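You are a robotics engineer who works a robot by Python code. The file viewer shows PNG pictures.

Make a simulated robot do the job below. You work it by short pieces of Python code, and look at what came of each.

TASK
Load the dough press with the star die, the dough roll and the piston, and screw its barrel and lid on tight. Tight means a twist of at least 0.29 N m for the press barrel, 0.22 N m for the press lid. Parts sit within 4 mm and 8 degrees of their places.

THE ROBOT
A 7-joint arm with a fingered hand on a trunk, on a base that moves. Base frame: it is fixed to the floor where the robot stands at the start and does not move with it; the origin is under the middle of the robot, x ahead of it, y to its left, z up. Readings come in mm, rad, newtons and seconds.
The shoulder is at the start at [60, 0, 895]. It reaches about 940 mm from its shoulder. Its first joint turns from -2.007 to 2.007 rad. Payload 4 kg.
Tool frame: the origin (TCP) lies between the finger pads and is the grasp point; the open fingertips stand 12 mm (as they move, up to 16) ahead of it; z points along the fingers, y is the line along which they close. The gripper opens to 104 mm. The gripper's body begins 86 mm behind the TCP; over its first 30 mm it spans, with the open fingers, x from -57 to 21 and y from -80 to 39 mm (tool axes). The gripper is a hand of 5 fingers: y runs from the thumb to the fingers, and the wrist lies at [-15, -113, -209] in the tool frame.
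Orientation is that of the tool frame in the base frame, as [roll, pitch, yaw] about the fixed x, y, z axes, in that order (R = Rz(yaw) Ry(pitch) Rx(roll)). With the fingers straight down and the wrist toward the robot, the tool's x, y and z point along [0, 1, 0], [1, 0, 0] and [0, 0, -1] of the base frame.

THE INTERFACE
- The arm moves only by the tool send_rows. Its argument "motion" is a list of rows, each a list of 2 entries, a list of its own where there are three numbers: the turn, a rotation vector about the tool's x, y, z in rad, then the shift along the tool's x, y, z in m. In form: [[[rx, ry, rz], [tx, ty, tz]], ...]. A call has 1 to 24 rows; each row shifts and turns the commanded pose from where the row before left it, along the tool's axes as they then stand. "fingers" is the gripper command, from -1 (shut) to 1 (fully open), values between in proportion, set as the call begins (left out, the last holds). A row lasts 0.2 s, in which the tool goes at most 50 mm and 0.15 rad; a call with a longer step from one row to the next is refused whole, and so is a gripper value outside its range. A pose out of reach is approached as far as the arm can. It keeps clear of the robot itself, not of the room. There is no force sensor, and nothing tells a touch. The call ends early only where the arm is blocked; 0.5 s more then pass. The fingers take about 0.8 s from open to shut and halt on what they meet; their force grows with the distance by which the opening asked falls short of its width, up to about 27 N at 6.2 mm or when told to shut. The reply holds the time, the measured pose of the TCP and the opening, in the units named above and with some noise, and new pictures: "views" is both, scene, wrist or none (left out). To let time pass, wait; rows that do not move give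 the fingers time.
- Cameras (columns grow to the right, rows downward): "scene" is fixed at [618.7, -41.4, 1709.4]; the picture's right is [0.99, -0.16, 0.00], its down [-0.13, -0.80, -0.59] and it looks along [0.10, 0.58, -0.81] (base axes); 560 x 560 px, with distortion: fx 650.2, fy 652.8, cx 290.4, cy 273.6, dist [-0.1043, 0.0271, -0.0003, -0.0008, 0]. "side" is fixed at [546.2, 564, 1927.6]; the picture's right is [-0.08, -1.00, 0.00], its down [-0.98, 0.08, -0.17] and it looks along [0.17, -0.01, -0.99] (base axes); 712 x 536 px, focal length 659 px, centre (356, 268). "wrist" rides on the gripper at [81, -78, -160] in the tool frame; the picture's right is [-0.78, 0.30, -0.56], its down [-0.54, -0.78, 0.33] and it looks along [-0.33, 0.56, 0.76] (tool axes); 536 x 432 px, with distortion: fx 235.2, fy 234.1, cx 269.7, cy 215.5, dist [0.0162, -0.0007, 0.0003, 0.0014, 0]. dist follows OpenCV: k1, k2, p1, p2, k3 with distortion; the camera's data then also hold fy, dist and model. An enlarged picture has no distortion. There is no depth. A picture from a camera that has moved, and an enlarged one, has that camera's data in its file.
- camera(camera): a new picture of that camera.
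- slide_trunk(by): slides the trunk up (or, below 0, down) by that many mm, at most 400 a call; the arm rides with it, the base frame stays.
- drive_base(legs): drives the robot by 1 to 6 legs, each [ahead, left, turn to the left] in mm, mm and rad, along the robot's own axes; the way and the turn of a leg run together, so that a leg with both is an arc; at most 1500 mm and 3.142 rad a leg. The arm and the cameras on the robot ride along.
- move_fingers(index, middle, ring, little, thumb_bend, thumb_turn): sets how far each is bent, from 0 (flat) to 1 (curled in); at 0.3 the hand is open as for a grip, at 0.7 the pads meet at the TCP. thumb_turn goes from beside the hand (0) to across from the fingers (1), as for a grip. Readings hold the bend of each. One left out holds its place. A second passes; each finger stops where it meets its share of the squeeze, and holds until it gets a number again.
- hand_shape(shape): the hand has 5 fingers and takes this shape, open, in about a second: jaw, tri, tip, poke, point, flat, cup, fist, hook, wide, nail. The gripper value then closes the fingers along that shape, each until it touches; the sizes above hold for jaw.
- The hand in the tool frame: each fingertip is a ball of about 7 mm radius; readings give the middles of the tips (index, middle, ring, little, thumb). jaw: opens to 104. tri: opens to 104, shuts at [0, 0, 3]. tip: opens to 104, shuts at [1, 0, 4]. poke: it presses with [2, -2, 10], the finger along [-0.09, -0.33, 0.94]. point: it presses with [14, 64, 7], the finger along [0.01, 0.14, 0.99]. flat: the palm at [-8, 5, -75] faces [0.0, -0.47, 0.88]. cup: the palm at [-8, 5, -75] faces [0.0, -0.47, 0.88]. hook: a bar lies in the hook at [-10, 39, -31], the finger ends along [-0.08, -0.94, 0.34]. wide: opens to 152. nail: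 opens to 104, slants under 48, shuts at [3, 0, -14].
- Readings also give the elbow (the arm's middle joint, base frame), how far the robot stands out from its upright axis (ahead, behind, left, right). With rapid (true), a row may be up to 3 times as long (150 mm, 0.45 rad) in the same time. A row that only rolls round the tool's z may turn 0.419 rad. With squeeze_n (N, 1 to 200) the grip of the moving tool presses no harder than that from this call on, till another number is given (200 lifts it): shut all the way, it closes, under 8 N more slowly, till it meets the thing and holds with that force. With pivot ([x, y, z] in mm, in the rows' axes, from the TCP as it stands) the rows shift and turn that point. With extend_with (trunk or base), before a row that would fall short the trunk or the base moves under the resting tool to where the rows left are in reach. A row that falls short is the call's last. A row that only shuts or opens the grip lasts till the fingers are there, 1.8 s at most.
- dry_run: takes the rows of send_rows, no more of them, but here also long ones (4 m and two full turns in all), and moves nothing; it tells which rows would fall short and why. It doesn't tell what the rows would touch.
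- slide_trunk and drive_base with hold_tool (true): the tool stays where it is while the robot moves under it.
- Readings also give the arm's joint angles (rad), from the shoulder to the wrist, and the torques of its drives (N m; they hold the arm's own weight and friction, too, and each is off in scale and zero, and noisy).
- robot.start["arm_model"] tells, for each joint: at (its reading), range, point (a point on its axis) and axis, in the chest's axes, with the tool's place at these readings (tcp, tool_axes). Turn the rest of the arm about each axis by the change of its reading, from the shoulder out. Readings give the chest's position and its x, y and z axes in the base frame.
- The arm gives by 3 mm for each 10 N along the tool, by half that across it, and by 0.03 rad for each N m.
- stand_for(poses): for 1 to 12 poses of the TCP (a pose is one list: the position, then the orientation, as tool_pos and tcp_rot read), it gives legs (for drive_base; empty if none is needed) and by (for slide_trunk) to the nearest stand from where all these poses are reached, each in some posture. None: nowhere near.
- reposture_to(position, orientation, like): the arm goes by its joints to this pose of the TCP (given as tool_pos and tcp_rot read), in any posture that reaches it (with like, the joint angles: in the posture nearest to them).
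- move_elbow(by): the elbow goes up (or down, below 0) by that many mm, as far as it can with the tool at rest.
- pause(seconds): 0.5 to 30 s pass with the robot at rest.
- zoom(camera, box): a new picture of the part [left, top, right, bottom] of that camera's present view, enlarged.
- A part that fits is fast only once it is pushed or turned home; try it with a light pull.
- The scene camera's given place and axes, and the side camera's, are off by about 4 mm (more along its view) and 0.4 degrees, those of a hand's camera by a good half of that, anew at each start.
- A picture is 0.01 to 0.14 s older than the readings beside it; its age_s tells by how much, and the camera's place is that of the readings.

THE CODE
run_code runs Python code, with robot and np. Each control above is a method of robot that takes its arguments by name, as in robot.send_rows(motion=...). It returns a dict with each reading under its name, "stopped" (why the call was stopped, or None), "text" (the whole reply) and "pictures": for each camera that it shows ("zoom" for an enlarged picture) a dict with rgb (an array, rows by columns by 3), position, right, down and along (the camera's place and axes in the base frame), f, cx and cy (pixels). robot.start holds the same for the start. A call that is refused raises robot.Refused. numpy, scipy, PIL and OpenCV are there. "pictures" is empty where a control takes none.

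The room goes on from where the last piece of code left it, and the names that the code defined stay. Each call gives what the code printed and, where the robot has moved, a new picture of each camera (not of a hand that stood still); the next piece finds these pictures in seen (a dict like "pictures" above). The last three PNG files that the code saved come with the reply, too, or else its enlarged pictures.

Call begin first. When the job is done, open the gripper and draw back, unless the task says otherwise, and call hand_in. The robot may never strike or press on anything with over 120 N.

Request:
begin()

```text
The code runs in /workdir/runs/start0.
time_s: 0.0
tool_pos: [442.1, 329.0, 1174.5]
tcp_rot: [-3.141, 0.0, 1.571]
finger_gap: 103.4
shape: jaw
bend: [0.3, 0.3, 0.3, 0.3, 0.3, 0.97]
fingertips: [[6.4, 58.0, 2.7], [-11.3, 58.5, 3.9], [-28.1, 58.5, 0.0], [-42.6, 56.8, -19.2], [-0.5, -58.3, 2.0]]
joint angles: [-0.668, 0.29, 0.311, 0.843, -0.599, 1.59, 0.803]
joint torques: [-0.68, -14.22, 0.73, -8.17, -0.41, -0.65, 0.02]
elbow: [140.0, 64.8, 1228.6]
trunk travel left (down, up): [-475.0, 515.0]
robot x, y, heading: [1.9, 0.0, 0.004]
stands out: [519.0, 276.0, 370.0, 276.0]
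chest position: [0.4, 0.8, 896.0]
chest axes: [[1.0, 0.0, -0.0005], [0.0, 1.0, -0.0008], [0.0005, 0.0008, 1.0]]
at 0 s; pictures: scene, wrist, side
```

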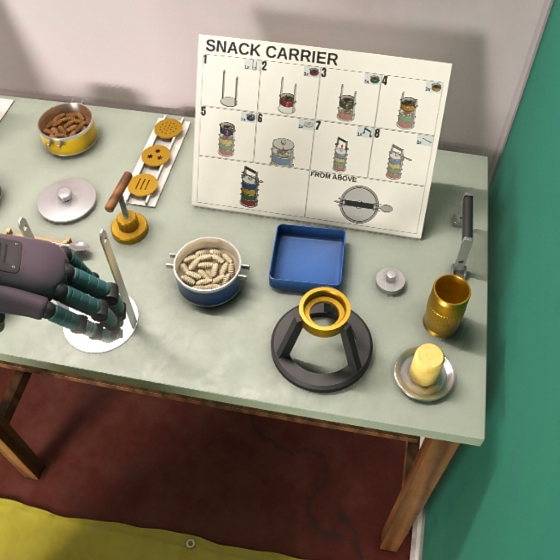

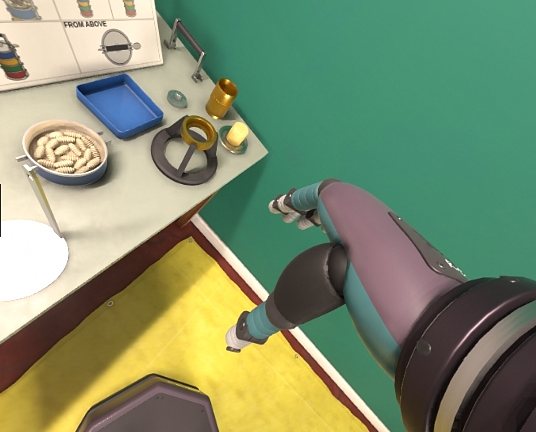

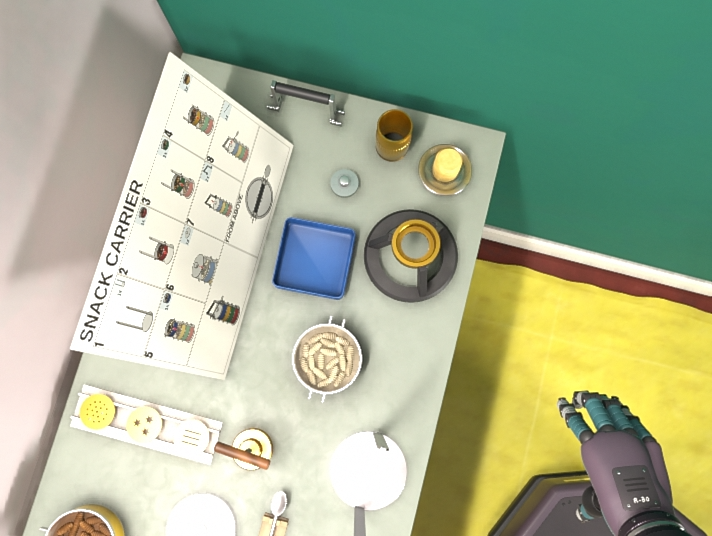

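```python
import PIL.Image as I, json
def save(p,name):
    I.fromarray(np.asarray(p['rgb']).astype('uint8')).save(name)
print({k:v for k,v in robot.start.items() if k not in('pictures','text')})
for k,p in robot.start['pictures'].items():
    print(k,{a:b for a,b in p.items() if a!='rgb'})
z=robot.zoom(camera='scene',box=[260,250,500,430]); save(z['pictures']['zoom'],'a.png')
print({a:b for a,b in z['pictures']['zoom'].items() if a!='rgb'})
z=robot.zoom(camera='scene',box=[70,100,230,260]); save(z['pictures']['zoom'],'b.png')
z=robot.zoom(camera='side',box=[310,90,510,310]); save(z['pictures']['zoom'],'c.png')
```

```text
{'stopped': None, 'time_s': 0.0, 'tool_pos': [442.1, 329.0, 1174.5], 'tcp_rot': [-3.141, 0.0, 1.571], 'finger_gap': 103.4, 'shape': 'jaw', 'bend': [0.3, 0.3, 0.3, 0.3, 0.3, 0.97], 'fingertips': [[6.4, 58.0, 2.7], [-11.3, 58.5, 3.9], [-28.1, 58.5, 0.0], [-42.6, 56.8, -19.2], [-0.5, -58.3, 2.0]], 'joint angles': [-0.668, 0.29, 0.311, 0.843, -0.599, 1.59, 0.803], 'joint torques': [-0.68, -14.22, 0.73, -8.17, -0.41, -0.65, 0.02], 'elbow': [140.0, 64.8, 1228.6], 'trunk travel left (down, up)': [-475.0, 515.0], 'robot x, y, heading': [1.9, 0.0, 0.004], 'stands out': [519.0, 276.0, 370.0, 276.0], 'chest position': [0.4, 0.8, 896.0], 'chest axes': [[1.0, 0.0, -0.0005], [0.0, 1.0, -0.0008], [0.0005, 0.0008, 1.0]], 'arm_model': {'at': [-0.66811, 0.2906, 0.31137, 0.84299, -0.599, 1.59052, 0.8032], 'range': [[-1.95477, 1.95477], [-0.31416, 2.70526], [-2.56563, 2.56563], [0.03491, 2.6529], [-2.86234, 2.86234], [-2.00713, 2.00713], [-3.00197, 3.00197]], 'point': [[59.6, -0.6, -102.0], [59.6, -0.7, -2.0], [83.2, 17.9, 98.6], [138.2, 61.2, 333.4], [198.9, 141.7, 382.1], [327.9, 312.9, 485.5], [370.1, 312.9, 429.6]], 'axis': [[0.0005, 0.0008, -1.0], [-0.6195, 0.785, 0.0003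], [0.2245, 0.1767, 0.9583], [-0.8202, 0.5653, 0.0878], [0.5422, 0.7191, 0.4345], [-0.5745, 0.6947, -0.4328], [0.6023, 0.0008, -0.7983]], 'slides': [False, False, False, False, False, False, False], 'tcp': [441.5, 328.1, 276.3], 'tool_axes': [[-0.0001, 1.0, 0.0009], [1.0, 0.0001, 0.0006], [0.0006, 0.0009, -1.0]]}}
scene {'position': array([ 618.7,  -41.4, 1709.4]), 'right': array([ 0.9868, -0.1621,  0.    ]), 'down': array([-0.1307, -0.7957, -0.5914]), 'along': array([ 0.0959,  0.5836, -0.8063]), 'f': 650.2, 'cx': 290.4, 'cy': 273.6, 'fy': 652.8, 'dist': array([-0.1043,  0.0271, -0.0003, -0.0008,  0.    ]), 'model': 'radial', 'age_s': 0.041}
wrist {'position': array([ 366.6,  410.5, 1333.3]), 'right': array([ 0.2972, -0.7758,  0.5566]), 'down': array([-0.7771, -0.5353, -0.3311]), 'along': array([ 0.5548, -0.3342, -0.7619]), 'f': 235.2, 'cx': 269.7, 'cy': 215.5, 'fy': 234.1, 'dist': array([ 0.0162, -0.0007,  0.0003,  0.0014,  0.    ]), 'model': 'radial', 'age_s': 0.051}
side {'position': array([ 546.2,  564. , 1927.6]), 'right': array([-0.0844, -0.9964,  0.    ]), 'down': array([-0.9826,  0.0832, -0.1659]), 'along': array([ 0.1653, -0.014 , -0.9861]), 'f': 658.6, 'cx': 356.0, 'cy': 268.0, 'age_s': 0.038}
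{'position': array([ 618.7,  -41.4, 1709.4]), 'right': array([ 0.9868, -0.1621,  0.    ]), 'down': array([-0.1307, -0.7957, -0.5914]), 'along': array([ 0.0959,  0.5836, -0.8063]), 'f': 1492.4, 'cx': 70.0, 'cy': 125.2, 'age_s': 0.041}
at 0 s; pictures: a.png, b.png, c.png
```

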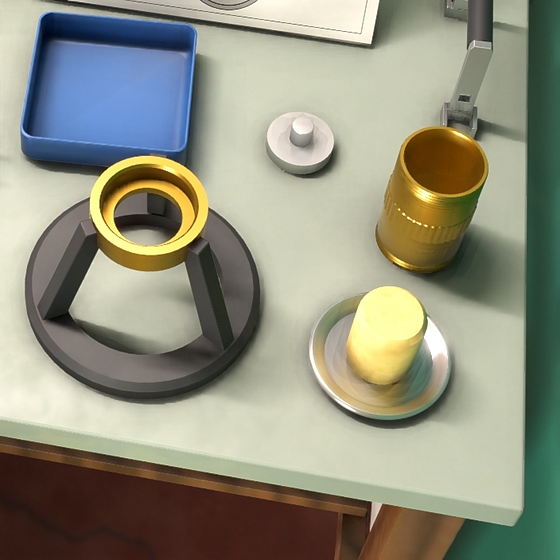

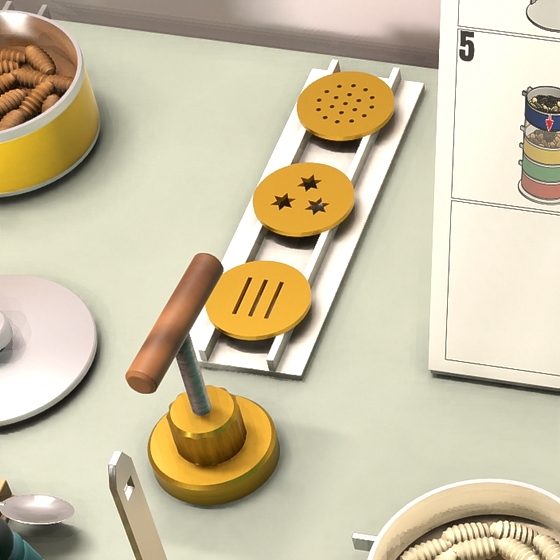

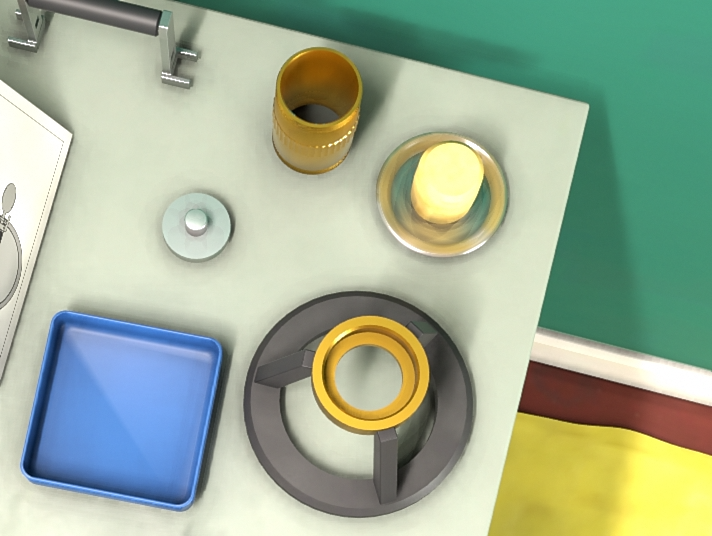

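```python
Z={}
def zm(cam,box,name):
    z=robot.zoom(camera=cam,box=box)['pictures']['zoom']; Z[name]=z; save(z,name+'.png'); return z
zm('side',[60,370,300,536],'s_dies')
zm('side',[200,400,300,500],'s_lid')
zm('scene',[85,160,175,250],'c_lid')
```

```text
at 0 s; pictures: s_dies.png, s_lid.png, c_lid.png
```

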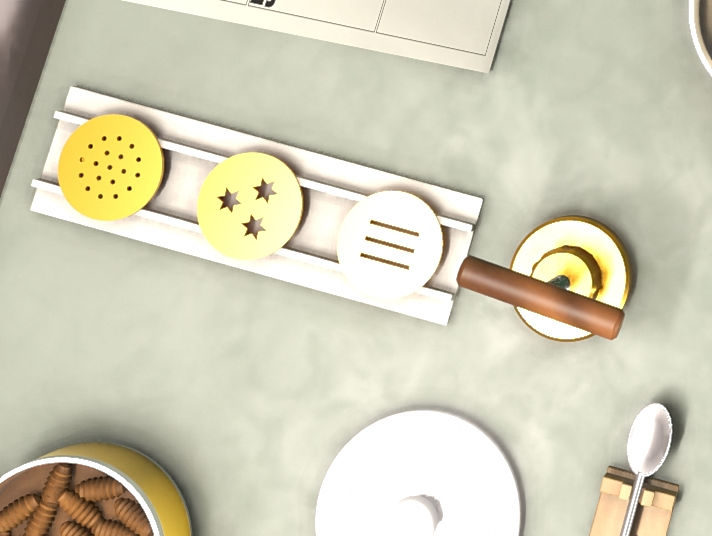

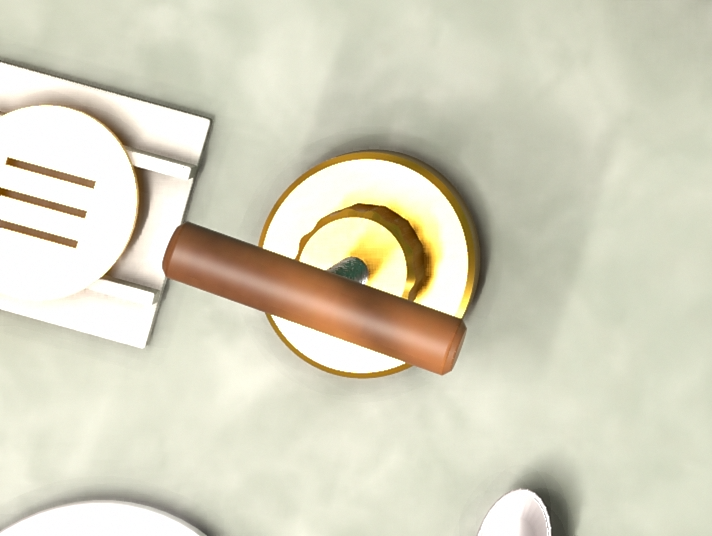

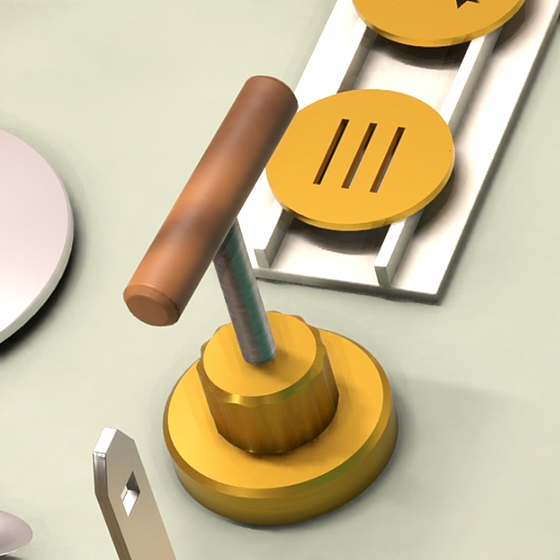

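```python
zm('scene',[265,280,385,400],'c_stand')
zm('scene',[385,255,495,365],'c_barrel')
zm('scene',[360,250,420,310],'c_piston')
```

```text
at 0 s; pictures: c_stand.png, c_barrel.png, c_piston.png
```

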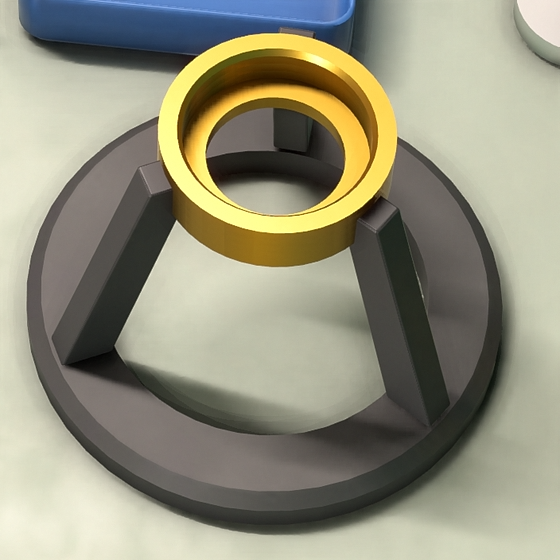

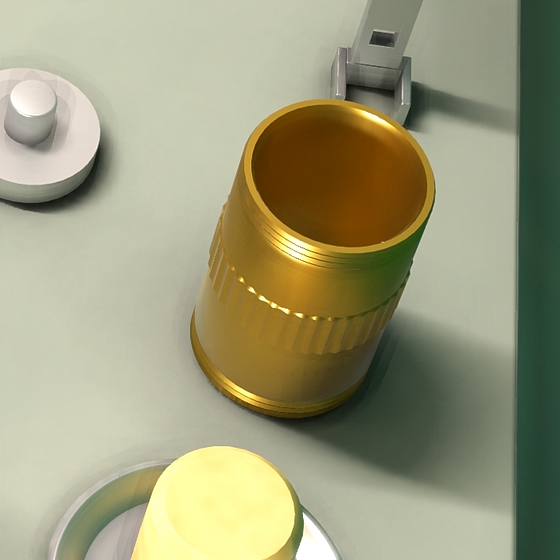

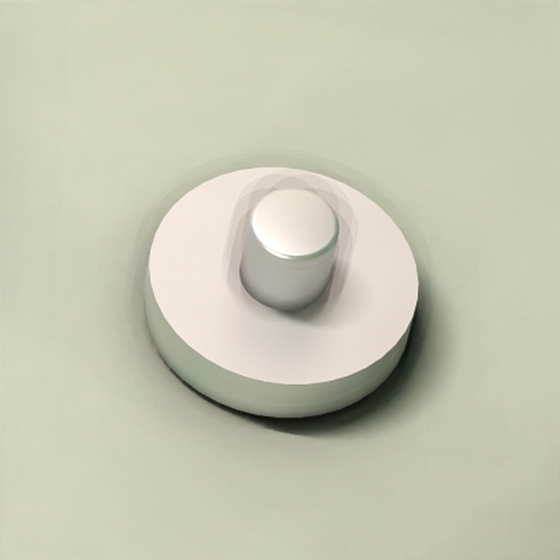

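```python
zm('side',[350,200,480,310],'s_stand')
zm('side',[360,100,490,200],'s_barrel')
zm('side',[305,150,385,210],'s_piston')
```

```text
at 0 s; pictures: s_stand.png, s_barrel.png, s_piston.png
```

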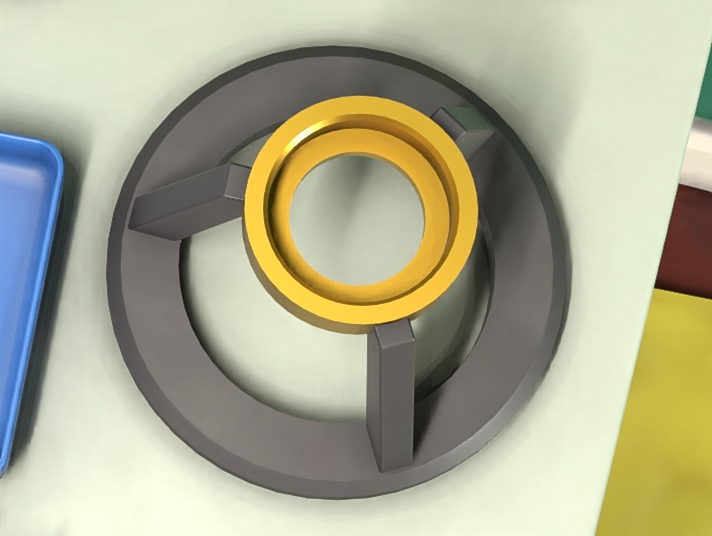

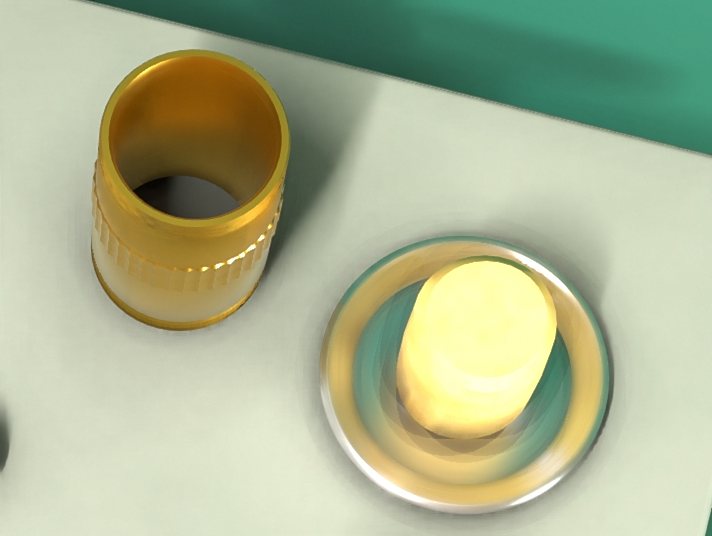

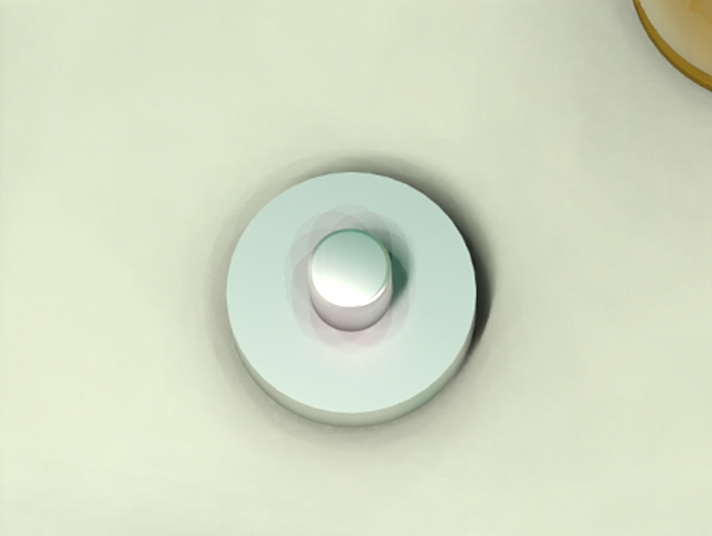

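```python
import cv2
from scipy.spatial.transform import Rotation as Rot
from scipy.optimize import least_squares
def ray(p,u,v):
    f=p['f']; fy=p.get('fy',f)
    if p.get('dist') is not None:
        K=np.array([[f,0,p['cx']],[0,fy,p['cy']],[0,0,1.]])
        x,y=cv2.undistortPoints(np.array([[[u,v]]],float),K,np.array(p['dist'],float))[0,0]
    else:
        x,y=(u-p['cx'])/f,(v-p['cy'])/fy
    d=np.array(p['along'])+x*np.array(p['right'])+y*np.array(p['down'])
    return np.array(p['position'],float),d/np.linalg.norm(d)
def proj(p,X):
    X=np.atleast_2d(X)-np.array(p['position']); z=X@np.array(p['along'])
    x=X@np.array(p['right'])/z; y=X@np.array(p['down'])/z
    if p.get('dist') is not None:
        k1,k2,p1,p2,k3=p['dist']; r2=x*x+y*y; s=1+k1*r2+k2*r2**2+k3*r2**3
        x,y=x*s+2*p1*x*y+p2*(r2+2*x*x),y*s+p1*(r2+2*y*y)+2*p2*x*y
    return np.c_[p['cx']+p['f']*x,p['cy']+p.get('fy',p['f'])*y]
def tri(*obs):
    A=np.zeros((3,3));b=np.zeros(3);rs=[]
    for p,u,v in obs:
        o,d=ray(p,u,v);M=np.eye(3)-np.outer(d,d);A+=M;b+=M@o;rs.append((o,M))
    X=np.linalg.solve(A,b); return X.round(1),[round(float(np.linalg.norm(M@(X-o))),1) for o,M in rs]
def atz(p,u,v,z):
    o,d=ray(p,u,v);return (o+d*(z-o[2])/d[2])
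print('ring top',tri((Z['c_stand'],277.5,133),(Z['s_stand'],361,209.5)))
print('ring hole',tri((Z['c_stand'],275.5,157),(Z['s_stand'],357.5,218.5)))
print('stand base',tri((Z['c_stand'],264,305),(Z['s_stand'],339,270)))
print('barrel top',tri((Z['c_barrel'],339.5,176),(Z['s_barrel'],195,138)))
print('piston knob top',tri((Z['c_piston'],295,222),(Z['s_piston'],350,268)))
print('piston top',tri((Z['c_piston'],283.5,275),(Z['s_piston'],351.5,292)))
print('lid knob top',tri((Z['c_lid'],261,354),(Z['s_lid'],354,269)))
zm('scene',[135,130,185,180],'c_star');zm('side',[115,400,175,445],'s_star');zm('scene',[385,330,465,410],'c_dough')
```

```text
ring top (array([747.5, 454. , 928.8]), [2.6, 2.6])
ring hole (array([747.4, 453.9, 915.3]), [2.6, 2.6])
stand base (array([747.1, 452.5, 825.9]), [2.5, 2.5])
barrel top (array([946.7, 466.7, 912.1]), [2.2, 2.2])
piston knob top (array([883.6, 555.6, 846. ]), [2.8, 2.8])
piston top (array([883.6, 555.6, 829.9]), [2.7, 2.7])
lid knob top (array([453.8, 740.3, 859.6]), [3.7, 3.7])
at 0 s; pictures: c_star.png, s_star.png, c_dough.png
```

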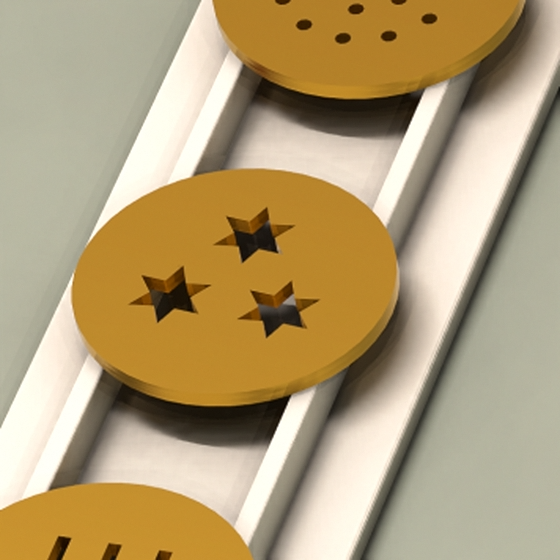

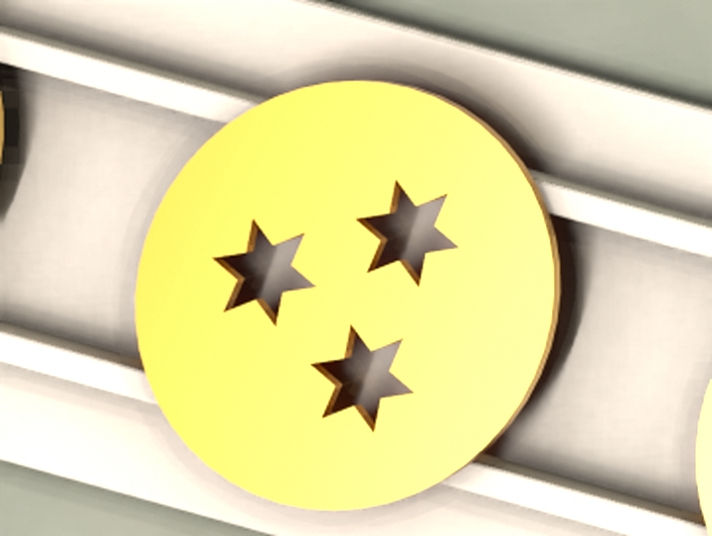

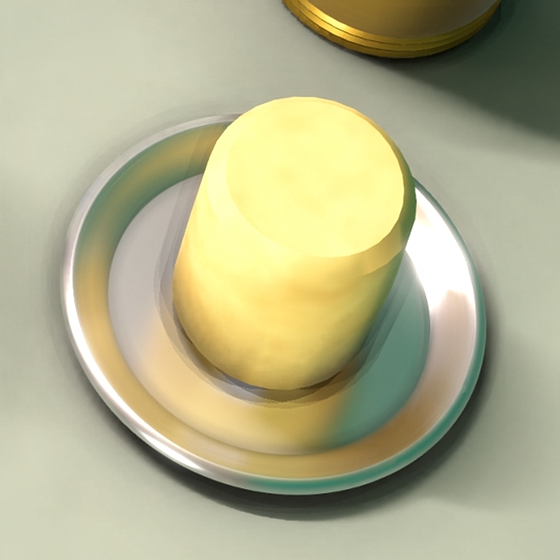

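```python
print('star',tri((Z['c_star'],234.5,281),(Z['s_star'],346,295.5)))
print('star holes',tri((Z['c_star'],254,235),(Z['s_star'],264,272)),tri((Z['c_star'],279,308),(Z['s_star'],408,233)),tri((Z['c_star'],170,294),(Z['s_star'],363,378)))
print('dough top',tri((Z['c_dough'],313,177),(Z['s_barrel'],488,318)))
def dia(p,u1,v1,u2,v2,z): return np.linalg.norm(atz(p,u1,v1,z)-atz(p,u2,v2,z)).round(1)
print('ring outer',dia(Z['s_stand'],245,209,477,209,929),'ring inner chamfer',dia(Z['s_stand'],263,209,459,209,929),'hole',dia(Z['s_stand'],289,218,426,218,915))
print('base',dia(Z['s_stand'],107,270,571,270,822))
print('barrel o',dia(Z['s_barrel'],100,138,290,138,912),'i',dia(Z['s_barrel'],110,138,281,138,912))
print('piston',dia(Z['s_piston'],227,292,476,292,830),'knob',dia(Z['s_piston'],309,268,392,268,846))
print('die',dia(Z['s_star'],135,296,556,296,835))
print('dough',dia(Z['s_barrel'],397,370,545,370,850))
print('lid',dia(Z['s_lid'],259,265,479,265,835),'knob',dia(Z['s_lid'],298,265,412,265,860))
S=robot.start['pictures']
print('table corner',tri((S['scene'],484,439),(S['side'],505,132)))
print('tray corner', tri((Z['c_barrel'],380,38),(S['side'],335,112)))
print('rack corner',tri((Z['c_lid'],439,293),(Z['s_lid'],210,117)))
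print('handle ends',tri((Z['c_lid'],151,306),(Z['s_lid'],455,347)),tri((Z['c_lid'],273,92),(Z['s_lid'],176,250)))
print('stem', tri((Z['c_lid'],260,355),(Z['s_lid'],354,269)))
print('lid top', tri((Z['c_lid'],278,405),(Z['s_lid'],365,265)))
```

```text
star (array([506.7, 911.4, 837.2]), [4.6, 4.6])
star holes (array([510.7, 922.3, 837.4]), [4.5, 4.5]) (array([514.3, 902.5, 838. ]), [4.6, 4.6]) (array([495.5, 909.2, 837.9]), [4.6, 4.6])
dough top (array([892. , 379.3, 882.4]), [1.8, 1.8])
ring outer 73.7 ring inner chamfer 62.2 hole 44.1
base 162.6
barrel o 57.5 i 51.8
piston 48.3 knob 15.9
die 57.4
dough 47.0
lid 66.0 knob 33.4
table corner (array([953.7, 264.8, 818.2]), [0.6, 0.6])
tray corner (array([1006.1,  561.7,  845. ]), [1.5, 1.5])
rack corner (array([499.9, 787. , 825.9]), [4.4, 4.4])
handle ends (array([436.9, 703.4, 923.5]), [4.1, 4.1]) (array([469.7, 778.5, 923.6]), [4.6, 4.6])
stem (array([453.6, 740.4, 859.2]), [3.6, 3.6])
lid top (array([453.3, 740.8, 836.5]), [4.4, 4.4])
at 0 s; pictures: none, as the robot has not moved
```

```python
sc,sd=S['scene'],S['side']
e1=atz(sd,505,132,818);e2=atz(sd,415,536,818);print(e1,e2)
U=(e1-e2);U/=np.linalg.norm(U);W=np.array([-U[1],U[0],0]);print(U,W,np.degrees(np.arctan2(W[1],W[0])))
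def uw(X): X=np.array(X,float);return np.array([X@U,X@W,X[2]]).round(1)
print('corner',uw(e1),'back corner',uw(atz(sd,183,53,818)))
print('baseboard floor',uw(atz(sd,482,238,0)),uw(atz(sd,710,297,0)))
for h in (60,80,100): print('baseboard top',h,uw(atz(sd,485,226,h)),uw(atz(sc,425,470,h)),uw(atz(sc,421,555,h)))
for n,X in dict(ring=[747.5,454,929],barrel=[946.7,466.7,912],dough=[892,379,882],piston=[883.6,555.6,846],lid=[453.6,740.4,860],die=[506.7,911.4,837]).items(): print(n,uw(X))
print('sign', [uw(tri((sc,*a),(sd,*b))[0]) for a,b in [((198,34),(70,351)),((452,63),(170,53)),((191,205),(224,378)),((421,238),(293,145))]])
print('carrier bars', tri((sc,103,231),(sd,380,434)), uw(tri((sc,103,231),(sd,380,434))[0]), uw(atz(sd,368,470,820)))
print('handle', uw(tri((sc,468,197),(sd,277,89))[0]),uw(tri((sc,467,236),(sd,330,99))[0]))
print('legs',uw(atz(sc,395,550,0)),uw(atz(sc,35,478,0)))
zm('scene',[0,180,200,380],'c_left');zm('scene',[340,330,560,560],'c_wall');zm('side',[440,150,712,350],'s_wall')
```

```text
[953.17273582 264.8668374  818.        ] [291.22979944 490.90622131 818.        ]
[ 0.94634545 -0.32315677  0.        ] [0.32315677 0.94634545 0.        ] 71.14605918898408
corner [816.4 558.7 818. ] back corner [ 822.4 1154.3  818. ]
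baseboard floor [828.8 445.2   0. ] [ 817.7 -244.1    0. ]
baseboard top 60 [850.4 452.5  60. ] [849.8 788.   60. ] [852.6 572.   60. ]
baseboard top 80 [844.9 455.2  80. ] [846.8 780.4  80. ] [849.6 567.   80. ]
baseboard top 100 [839.3 458.  100. ] [843.7 772.8 100. ] [846.5 562.  100. ]
ring [560.7 671.2 929. ]
barrel [745.1 747.6 912. ]
dough [721.7 646.9 882. ]
piston [656.6 811.3 846. ]
lid [190.  847.3 860. ]
die [ 185.  1026.2  837. ]
sign [array([ 284.6, 1074.4, 1082.3]), array([ 706.4, 1068.2, 1080.4]), array([284.6, 922.7, 825.2]), array([704.1, 916.9, 821.2])]
carrier bars (array([ 469.1,  538.4, 1058.6]), [5.0, 5.0]) [ 269.9  661.1 1058.6] [197.8 656.  820. ]
handle [768.6 954.2 898.3] [767.8 862.6 904.6]
legs [795.6 589.3   0. ] [-177.   608.7    0. ]
at 0 s; pictures: c_left.png, c_wall.png, s_wall.png
```

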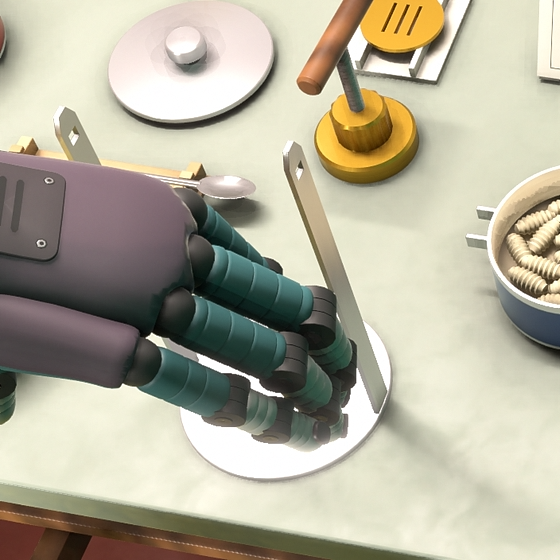

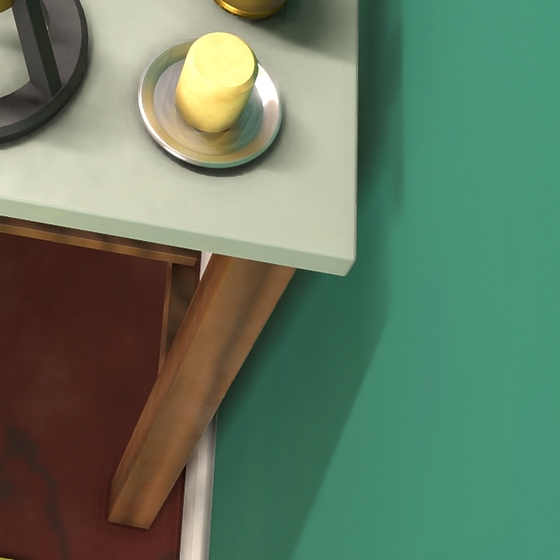

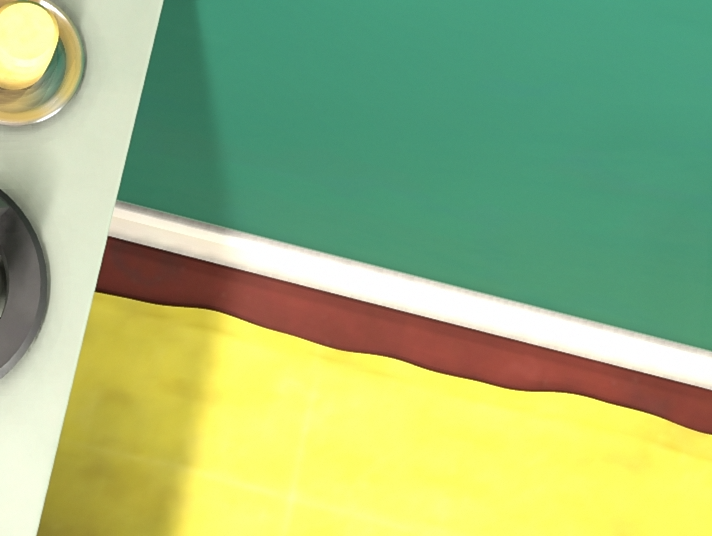

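```python
AM=robot.start['arm_model']
q0=np.array(AM['at']);RNG=np.array(AM['range']);PT=np.array(AM['point']);AX=np.array(AM['axis']);AX/=np.linalg.norm(AX,axis=1)[:,None]
T0=np.array(AM['tcp']);R0=np.array(AM['tool_axes']).T
def rodr(a,t):
    K=np.array([[0,-a[2],a[1]],[a[2],0,-a[0]],[-a[1],a[0],0]]);return np.eye(3)+np.sin(t)*K+(1-np.cos(t))*K@K
def fk(q,full=False):
    R=np.eye(3);t=np.zeros(3);P=[];A=[]
    for i in range(7):
        P.append(R@PT[i]+t);A.append(R@AX[i])
        Ri=rodr(AX[i],q[i]-q0[i]);ti=PT[i]-Ri@PT[i]
        t=R@ti+t;R=R@Ri
    if full: return R@T0+t,R@R0,np.array(P),np.array(A)
    return R@T0+t,R@R0
def Rpsi(psi):
    c,s=np.cos(psi),np.sin(psi);return np.array([[-s,c,0],[c,s,0],[0,0,-1.]]).T
def ik(p,R,qi,it=80,marg=0.05):
    q=np.array(qi,float)
    for k in range(it):
        t,Rr,P,A=fk(q,True)
        e=np.r_[(p-t)/300,Rot.from_matrix(R@Rr.T).as_rotvec()]
        if np.linalg.norm(e)<1e-3: return q,True
        J=np.r_[np.cross(A,t-P).T/300,A.T]
        free=np.ones(7,bool)
        for _ in range(3):
            Jf=J*free;dq=Jf.T@np.linalg.solve(Jf@Jf.T+1e-3*np.eye(6),e)
            bad=((q+dq<RNG[:,0]+marg)&(dq<0))|((q+dq>RNG[:,1]-marg)&(dq>0))
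            if not (bad&free).any():break
            free&=~bad
        m=np.abs(dq).max(); q=np.clip(q+dq*min(1,0.3/max(m,1e-9)),RNG[:,0]+marg,RNG[:,1]-marg)
    return q,False
print(np.linalg.norm(PT[3]-PT[1]),np.linalg.norm(PT[5]-PT[3]))
for d in (400,480,560,640):
  for dz in (-300,-200,-100,0):
    p=np.array([60+d,0,dz]);q,ok=ik(p,Rpsi(0),[0,0.8,0,1.2,0,0.5,0],300)
    out=[]
    for sg in (1,-1):
        qq=q.copy();a=0
        while ok and a<200:
            qq,o=ik(p,Rpsi(np.radians(sg*(a+5))),qq)
            if not o:break
            a+=5
        out.append(sg*a)
    print(d,dz,ok,out,q.round(2))
```

```text
350.00389997827165 349.961983649653
400 -300 False [0, 0] [ 0.55  2.12  2.19  1.2  -2.34  1.65  0.32]
400 -200 False [0, 0] [ 0.51  1.87  2.26  1.2  -2.2   1.87  0.38]
400 -100 True [200, -200] [ 0.16  0.09  0.11  2.23  0.1   0.18 -0.14]
400 0 True [175, -170] [ 0.08 -0.1   0.02  2.07  0.06  0.52 -0.1 ]
480 -300 True [200, -200] [ 0.07  0.81  0.04  2.   -0.01 -0.31 -0.04]
480 -200 True [200, -200] [ 0.09  0.52  0.06  2.04 -0.   -0.06 -0.05]
480 -100 True [190, -185] [ 0.09  0.29  0.06  1.98  0.03  0.23 -0.07]
480 0 True [140, -145] [ 0.06  0.13  0.03  1.84  0.04  0.53 -0.06]
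560 -300 True [180, -180] [ 0.06  0.91  0.03  1.72 -0.01 -0.13 -0.04]
560 -200 True [170, -170] [ 0.06  0.67  0.04  1.76  0.    0.07 -0.04]
560 -100 True [140, -145] [ 0.06  0.48  0.03  1.7   0.02  0.32 -0.05]
560 0 True [120, -125] [ 0.05  0.34  0.02  1.57  0.02  0.58 -0.04]
640 -300 True [105, -120] [ 0.04  1.04  0.03  1.4  -0.    0.06 -0.04]
640 -200 True [105, -120] [ 0.04  0.83  0.02  1.44  0.01  0.23 -0.04]
640 -100 True [100, -115] [ 0.04  0.67  0.02  1.39  0.01  0.44 -0.04]
640 0 True [90, -100] [ 0.04  0.57  0.02  1.25  0.01  0.68 -0.03]
at 0 s; pictures: none, as the robot has not moved
```

```python
def show(r,keys=('time_s','tool_pos','tcp_rot','finger_gap','stopped')):
    print({k:r.get(k) for k in keys})
ST={}
def upd(r):
    ST.update({k:v for k,v in r.items() if k not in('pictures','text')}); return r
r=upd(robot.slide_trunk(by=280));show(r)
tgt=260*U+255*W;print(tgt)
r=upd(robot.drive_base(legs=[[float(tgt[0]-2),float(tgt[1]),0],[0,0,1.238]]));print(r['text'])
```

```text
{'time_s': 3.9, 'tool_pos': [442.6, 330.3, 1455.5], 'tcp_rot': [-3.141, 0.002, 1.571], 'finger_gap': 103.4, 'stopped': None}
[328.45479219 157.29732828   0.        ]
time_s: 9.2
tool_pos: [138.1, 681.0, 1455.5]
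tcp_rot: [-3.141, 0.003, 2.826]
finger_gap: 103.4
shape: jaw
bend: [0.3, 0.3, 0.3, 0.3, 0.3, 0.97]
fingertips: [[6.4, 58.0, 2.7], [-11.3, 58.5, 3.9], [-28.1, 58.5, 0.0], [-42.6, 56.8, -19.2], [-0.5, -58.3, 2.0]]
joint angles: [-0.67, 0.298, 0.318, 0.822, -0.606, 1.604, 0.799]
joint torques: [-0.25, -14.6, 0.63, -8.72, -0.34, -0.66, 0.0]
elbow: [299.1, 311.6, 1506.7]
trunk travel left (down, up): [-752.0, 238.0]
robot x, y, heading: [317.8, 158.6, 1.258]
stands out: [518.0, 276.0, 370.0, 276.0]
chest position: [316.3, 158.9, 1174.1]
chest axes: [[0.3084, 0.9512, -0.0004], [-0.9512, 0.3084, -0.0008], [-0.0007, 0.0006, 1.0]]
at 9 s; pictures: scene, wrist, side
```

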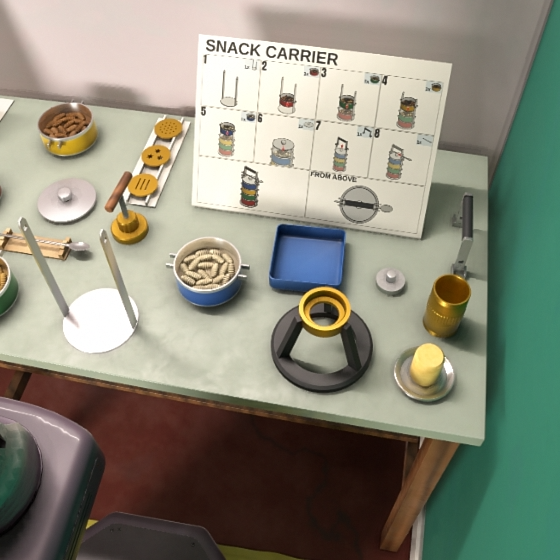

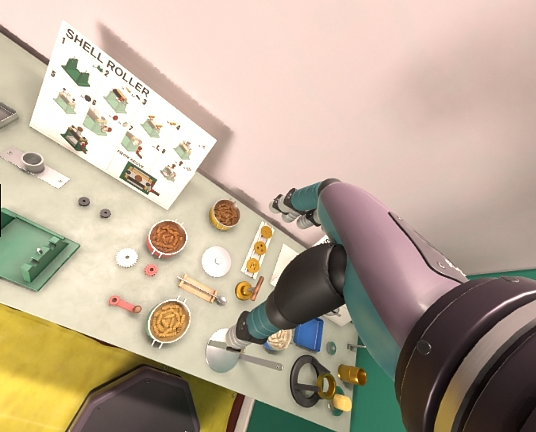

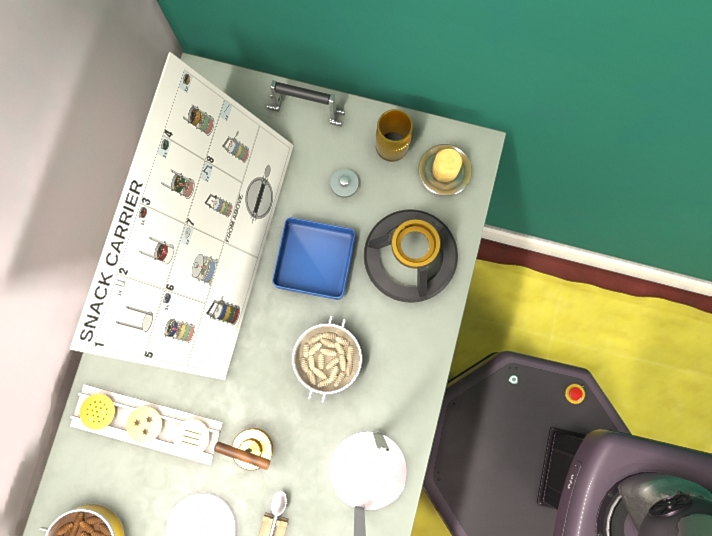

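```python
def pose(r=None):
    r=r or ST
    return np.array(r['tool_pos'],float),Rot.from_euler('xyz',r['tcp_rot']).as_matrix()
def psi_of(R): return np.degrees(np.arctan2(R[1,1],R[0,1]))
def xy(u,w,z): return u*U+w*W+np.array([0,0,z])
def RP(deg): return Rpsi(np.radians(deg))
def mkrows(p0,Ra,p1,Rb,step=30,astep=0.1,rv=None):
    if rv is None: rv=Rot.from_matrix(Ra.T@Rb).as_rotvec()
    n=int(max(1,np.ceil(np.linalg.norm(p1-p0)/step-1e-6),np.ceil(np.linalg.norm(rv)/astep-1e-6)))
    rows=[];R=Ra.copy();d=(p1-p0)/n
    for i in range(n):
        rows.append([(rv/n).tolist(),(R.T@d/1000).tolist()]);R=R@Rot.from_rotvec(rv/n).as_matrix()
    return rows
def send(rows,**kw):
    for i in range(0,len(rows),24):
        r=upd(robot.send_rows(motion=rows[i:i+24],**kw))
        if r['stopped']: print('STOPPED',r['text']);break
    return r
def st(tag=''):
    p,R=pose();print(tag,'t',ST['time_s'],'p',p,'uw',uw(p)[:2],'psi %.1f'%psi_of(R),'tilt',np.degrees(R[:2,2]).round(2),'gap',ST['finger_gap'],'elb',uw(ST['elbow']),'q',np.round(ST['joint angles'],2))
def go(p=None,R=None,step=30,astep=0.1,**kw):
    p0,Ra=pose()
    p=p0 if p is None else np.array(p,float);R=Ra if R is None else (RP(R) if np.isscalar(R) else R)
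    r=send(mkrows(p0,Ra,p,R,step,astep),**kw);return r
def dry(p,R):
    p0,Ra=pose();R=RP(R) if np.isscalar(R) else R
    print(robot.dry_run(motion=mkrows(p0,Ra,np.array(p,float),R,150,0.4))['text'])
dry(xy(450,760,1200),71)
r=go(xy(450,760,1250),71,step=40);st();print(r['text'])
```

```text
every row is in reach
fingertips at the last pose, as now bent (base frame): [[686.0, 631.0, 1195.0], [702.0, 627.0, 1194.0], [718.0, 621.0, 1198.0], [732.0, 614.0, 1217.0], [653.0, 519.0, 1196.0]]
 t 13.5 p [ 673.2  574.4 1250.2] uw [451.5 761.1] psi 71.2 tilt [-0.23 -0.14] gap 103.4 elb [ 258.3  376.5 1519.2] q [ 0.17  0.18 -0.49  1.58  0.56  0.92 -0.85]
time_s: 13.5
tool_pos: [673.2, 574.4, 1250.2]
tcp_rot: [-3.138, -0.003, 2.813]
finger_gap: 103.4
shape: jaw
bend: [0.3, 0.3, 0.3, 0.3, 0.3, 0.97]
fingertips: [[6.4, 58.0, 2.7], [-11.3, 58.5, 3.9], [-28.1, 58.5, 0.0], [-42.6, 56.8, -19.2], [-0.5, -58.3, 2.0]]
joint angles: [0.169, 0.182, -0.492, 1.583, 0.565, 0.923, -0.853]
joint torques: [-0.86, -12.46, -0.15, -9.38, 0.89, -0.75, -0.09]
elbow: [366.1, 272.8, 1519.2]
joints allow a turn about the tool's z of: [2.618, -1.571]
trunk travel left (down, up): [-752.0, 238.0]
robot x, y, heading: [317.8, 158.6, 1.258]
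stands out: [583.0, 276.0, 278.0, 283.0]
chest position: [316.4, 158.7, 1174.4]
chest axes: [[0.3095, 0.9509, -0.0005], [-0.9509, 0.3095, -0.0001], [0.0001, 0.0005, 1.0]]
at 13 s; pictures: scene, wrist, side
```

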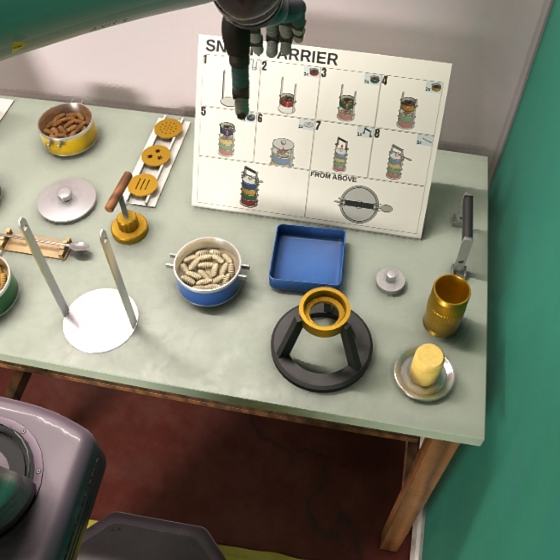

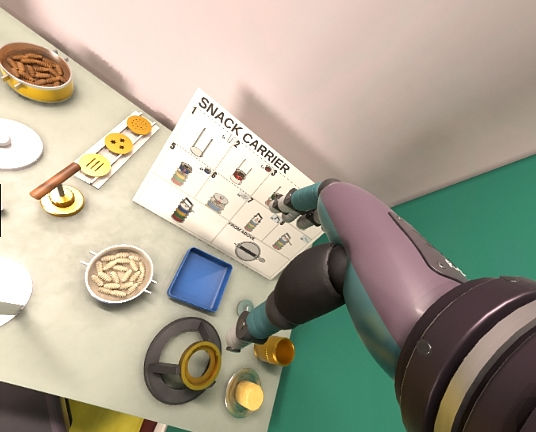

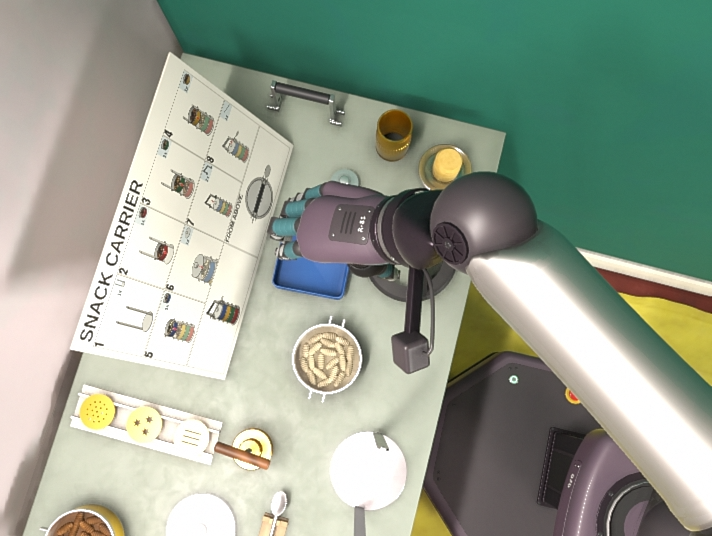

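```python
r=go(xy(540,690,1060),-15,step=30);st()
P=[]
for i in range(6):
    r=robot.camera(camera='wrist');P.append(r['pictures']['wrist']['position'])
print(np.array(P)); print(r['text'])
r=upd(robot.hand_shape(shape='tri'));print(r['bend'],r['fingertips'],r['finger_gap'])
Z0=[[[0,0,0],[0,0,0]]]
for f in (0.6,0.35,0.1,-0.2,-0.6,0.15):
    r=send(Z0*3,fingers=f);print(f,r['finger_gap'],r['fingertips'],r['tool_pos'],r['tcp_rot'])
zm('scene',[200,100,400,300],'a');zm('wrist',[150,130,400,380],'b')
```

```text
t 17.1 p [ 734.3  479.3 1058.6] uw [540.  690.9] psi -15.0 tilt [0.16 0.25] gap 103.4 elb [ 170.8  512.8 1448.9] q [-0.34  0.66 -1.08  1.9   0.09  0.5   0.93]
[[ 679.5  576.6 1217.5]
 [ 679.5  576.6 1217.5]
 [ 679.5  576.6 1217.5]
 [ 679.5  576.6 1217.5]
 [ 679.5  576.6 1217.5]
 [ 679.5  576.6 1217.5]]
taken
[0.31, 0.3, 0.94, 0.93, 0.3, 0.97] [[9.4, 57.3, 2.6], [-9.1, 59.4, 3.9], [-24.9, -7.1, -52.9], [-35.5, -8.9, -56.9], [-0.5, -58.3, 2.0]] 102.0
0.6 86.4 [[9.5, 49.4, 3.4], [-8.6, 48.7, 4.7], [-25.1, -7.4, -55.4], [-37.4, -8.4, -61.2], [0.0, -49.7, 3.2]] [734.2, 479.4, 1058.6] [3.14, -0.005, 1.309]
0.35 68.5 [[9.5, 42.1, 4.3], [-9.0, 42.2, 4.6], [-25.1, -7.4, -55.4], [-35.9, -7.8, -61.7], [-0.1, -42.7, 3.1]] [734.2, 479.4, 1058.6] [3.14, -0.005, 1.309]
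0.1 55.9 [[8.9, 35.4, 5.0], [-9.3, 35.4, 3.9], [-25.1, -7.4, -55.4], [-36.5, -8.1, -61.9], [-0.3, -35.9, 3.2]] [734.2, 479.4, 1058.6] [3.14, -0.005, 1.309]
-0.2 40.4 [[9.0, 28.1, 4.0], [-8.6, 27.9, 3.3], [-25.3, -7.2, -56.5], [-36.0, -8.0, -62.5], [-0.5, -28.3, 2.4]] [734.2, 479.4, 1058.6] [3.14, -0.005, 1.309]
-0.6 20.1 [[9.6, 17.5, 4.4], [-8.7, 18.2, 3.8], [-24.9, -7.6, -55.2], [-35.7, -7.7, -60.9], [0.2, -17.4, 3.8]] [734.2, 479.4, 1058.6] [3.14, -0.005, 1.309]
0.15 58.6 [[9.0, 36.9, 5.3], [-8.8, 37.3, 3.3], [-24.9, -7.6, -55.2], [-35.7, -7.7, -60.9], [0.1, -37.5, 2.5]] [734.2, 479.4, 1058.6] [3.14, -0.005, 1.309]
at 26 s; pictures: scene, wrist, side, a.png, b.png
```

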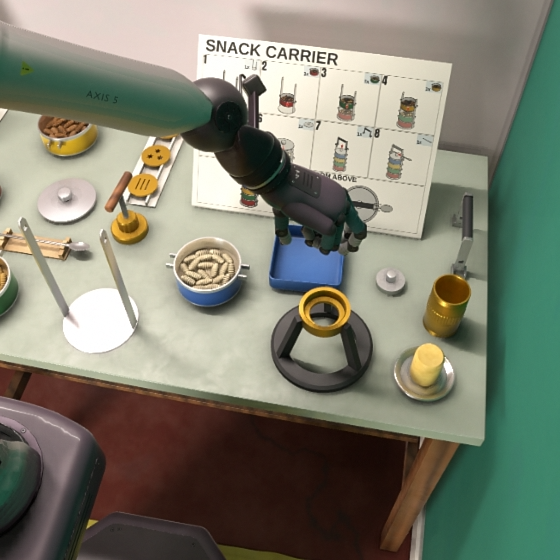

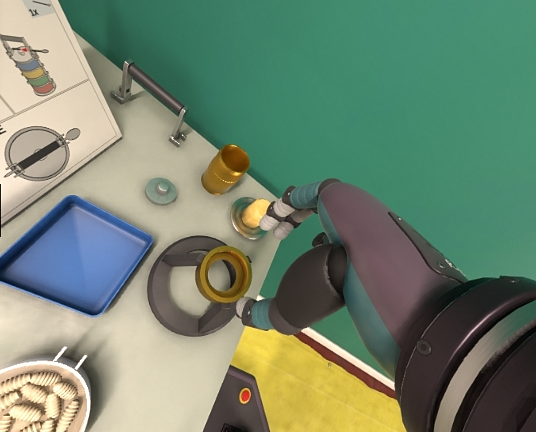

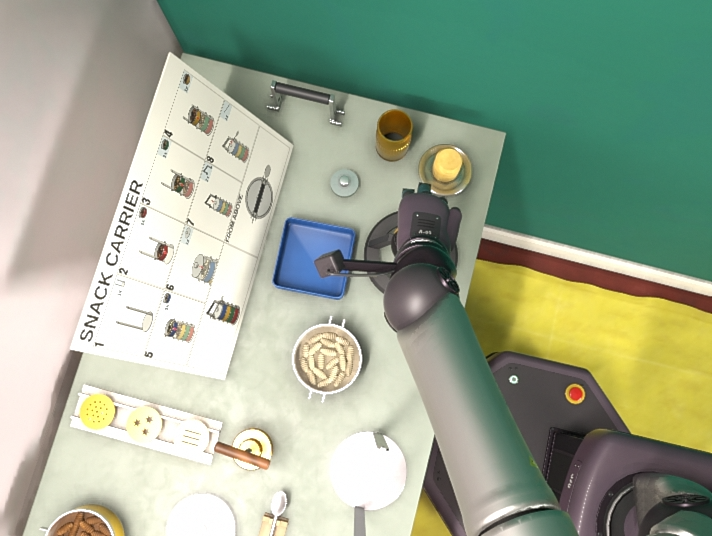

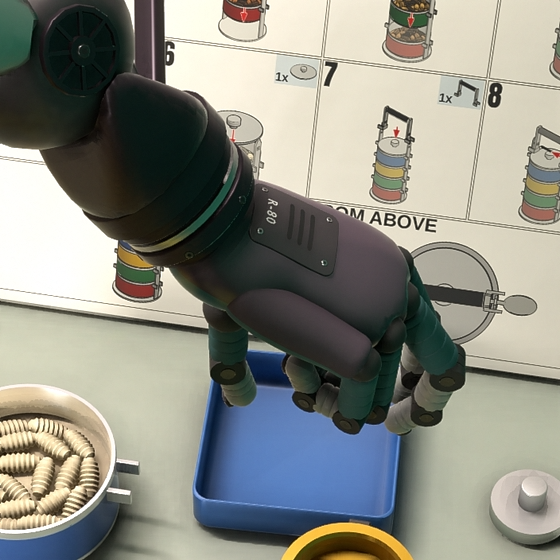

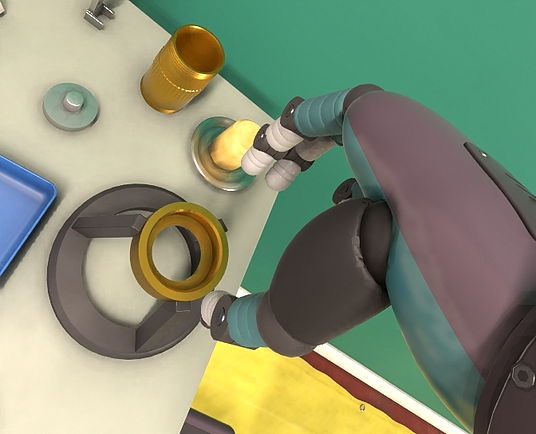

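```python
def avgpose(n=3):
    ps=[];Rs=[]
    for i in range(n):
        r=upd(robot.pause(seconds=0.5));p,R=pose(r);ps.append(p);Rs.append(R)
    return np.mean(ps,0),Rot.from_matrix(np.array(Rs)).mean().as_matrix(),np.std(ps,0)
# nominal mount
def mount_from(pic,p,R):
    Rc=np.array([pic['right'],pic['down'],pic['along']]).T
    return R.T@(np.array(pic['position'])-p),R.T@Rc
ms=[]
for i in range(8):
    r=upd(robot.send_rows(motion=Z0,views='wrist'));p,R=pose(r);ms.append(mount_from(r['pictures']['wrist'],p,R))
    print(r['tool_pos'],r['tcp_rot'],ms[-1][0].round(2))
MT=np.mean([m[0] for m in ms],0);MR=Rot.from_matrix(np.array([m[1] for m in ms])).mean().as_matrix();print(MT,MR)
```

```text
[734.2, 479.4, 1058.6] [3.14, -0.005, 1.309] [  80.57  -77.96 -158.52]
[734.2, 479.4, 1058.6] [3.14, -0.005, 1.309] [  80.57  -77.96 -158.52]
[734.2, 479.4, 1058.6] [3.14, -0.005, 1.309] [  80.59  -77.86 -158.52]
[734.2, 479.4, 1058.6] [3.14, -0.005, 1.309] [  80.6   -77.86 -158.62]
[734.2, 479.4, 1058.6] [3.14, -0.005, 1.309] [  80.57  -77.96 -158.62]
[734.2, 479.4, 1058.6] [3.14, -0.005, 1.309] [  80.57  -77.96 -158.52]
[734.2, 479.4, 1058.6] [3.14, -0.005, 1.309] [  80.59  -77.86 -158.52]
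[734.2, 479.4, 1058.6] [3.14, -0.005, 1.309] [  80.59  -77.86 -158.52]
[  80.58172187  -77.91146673 -158.54836037] [[-0.77734727 -0.53395562 -0.33259978]
 [ 0.29715889 -0.77768764  0.55398423]
 [-0.55446173  0.33180315  0.76320303]]
at 28 s; pictures: scene, wrist, side
```

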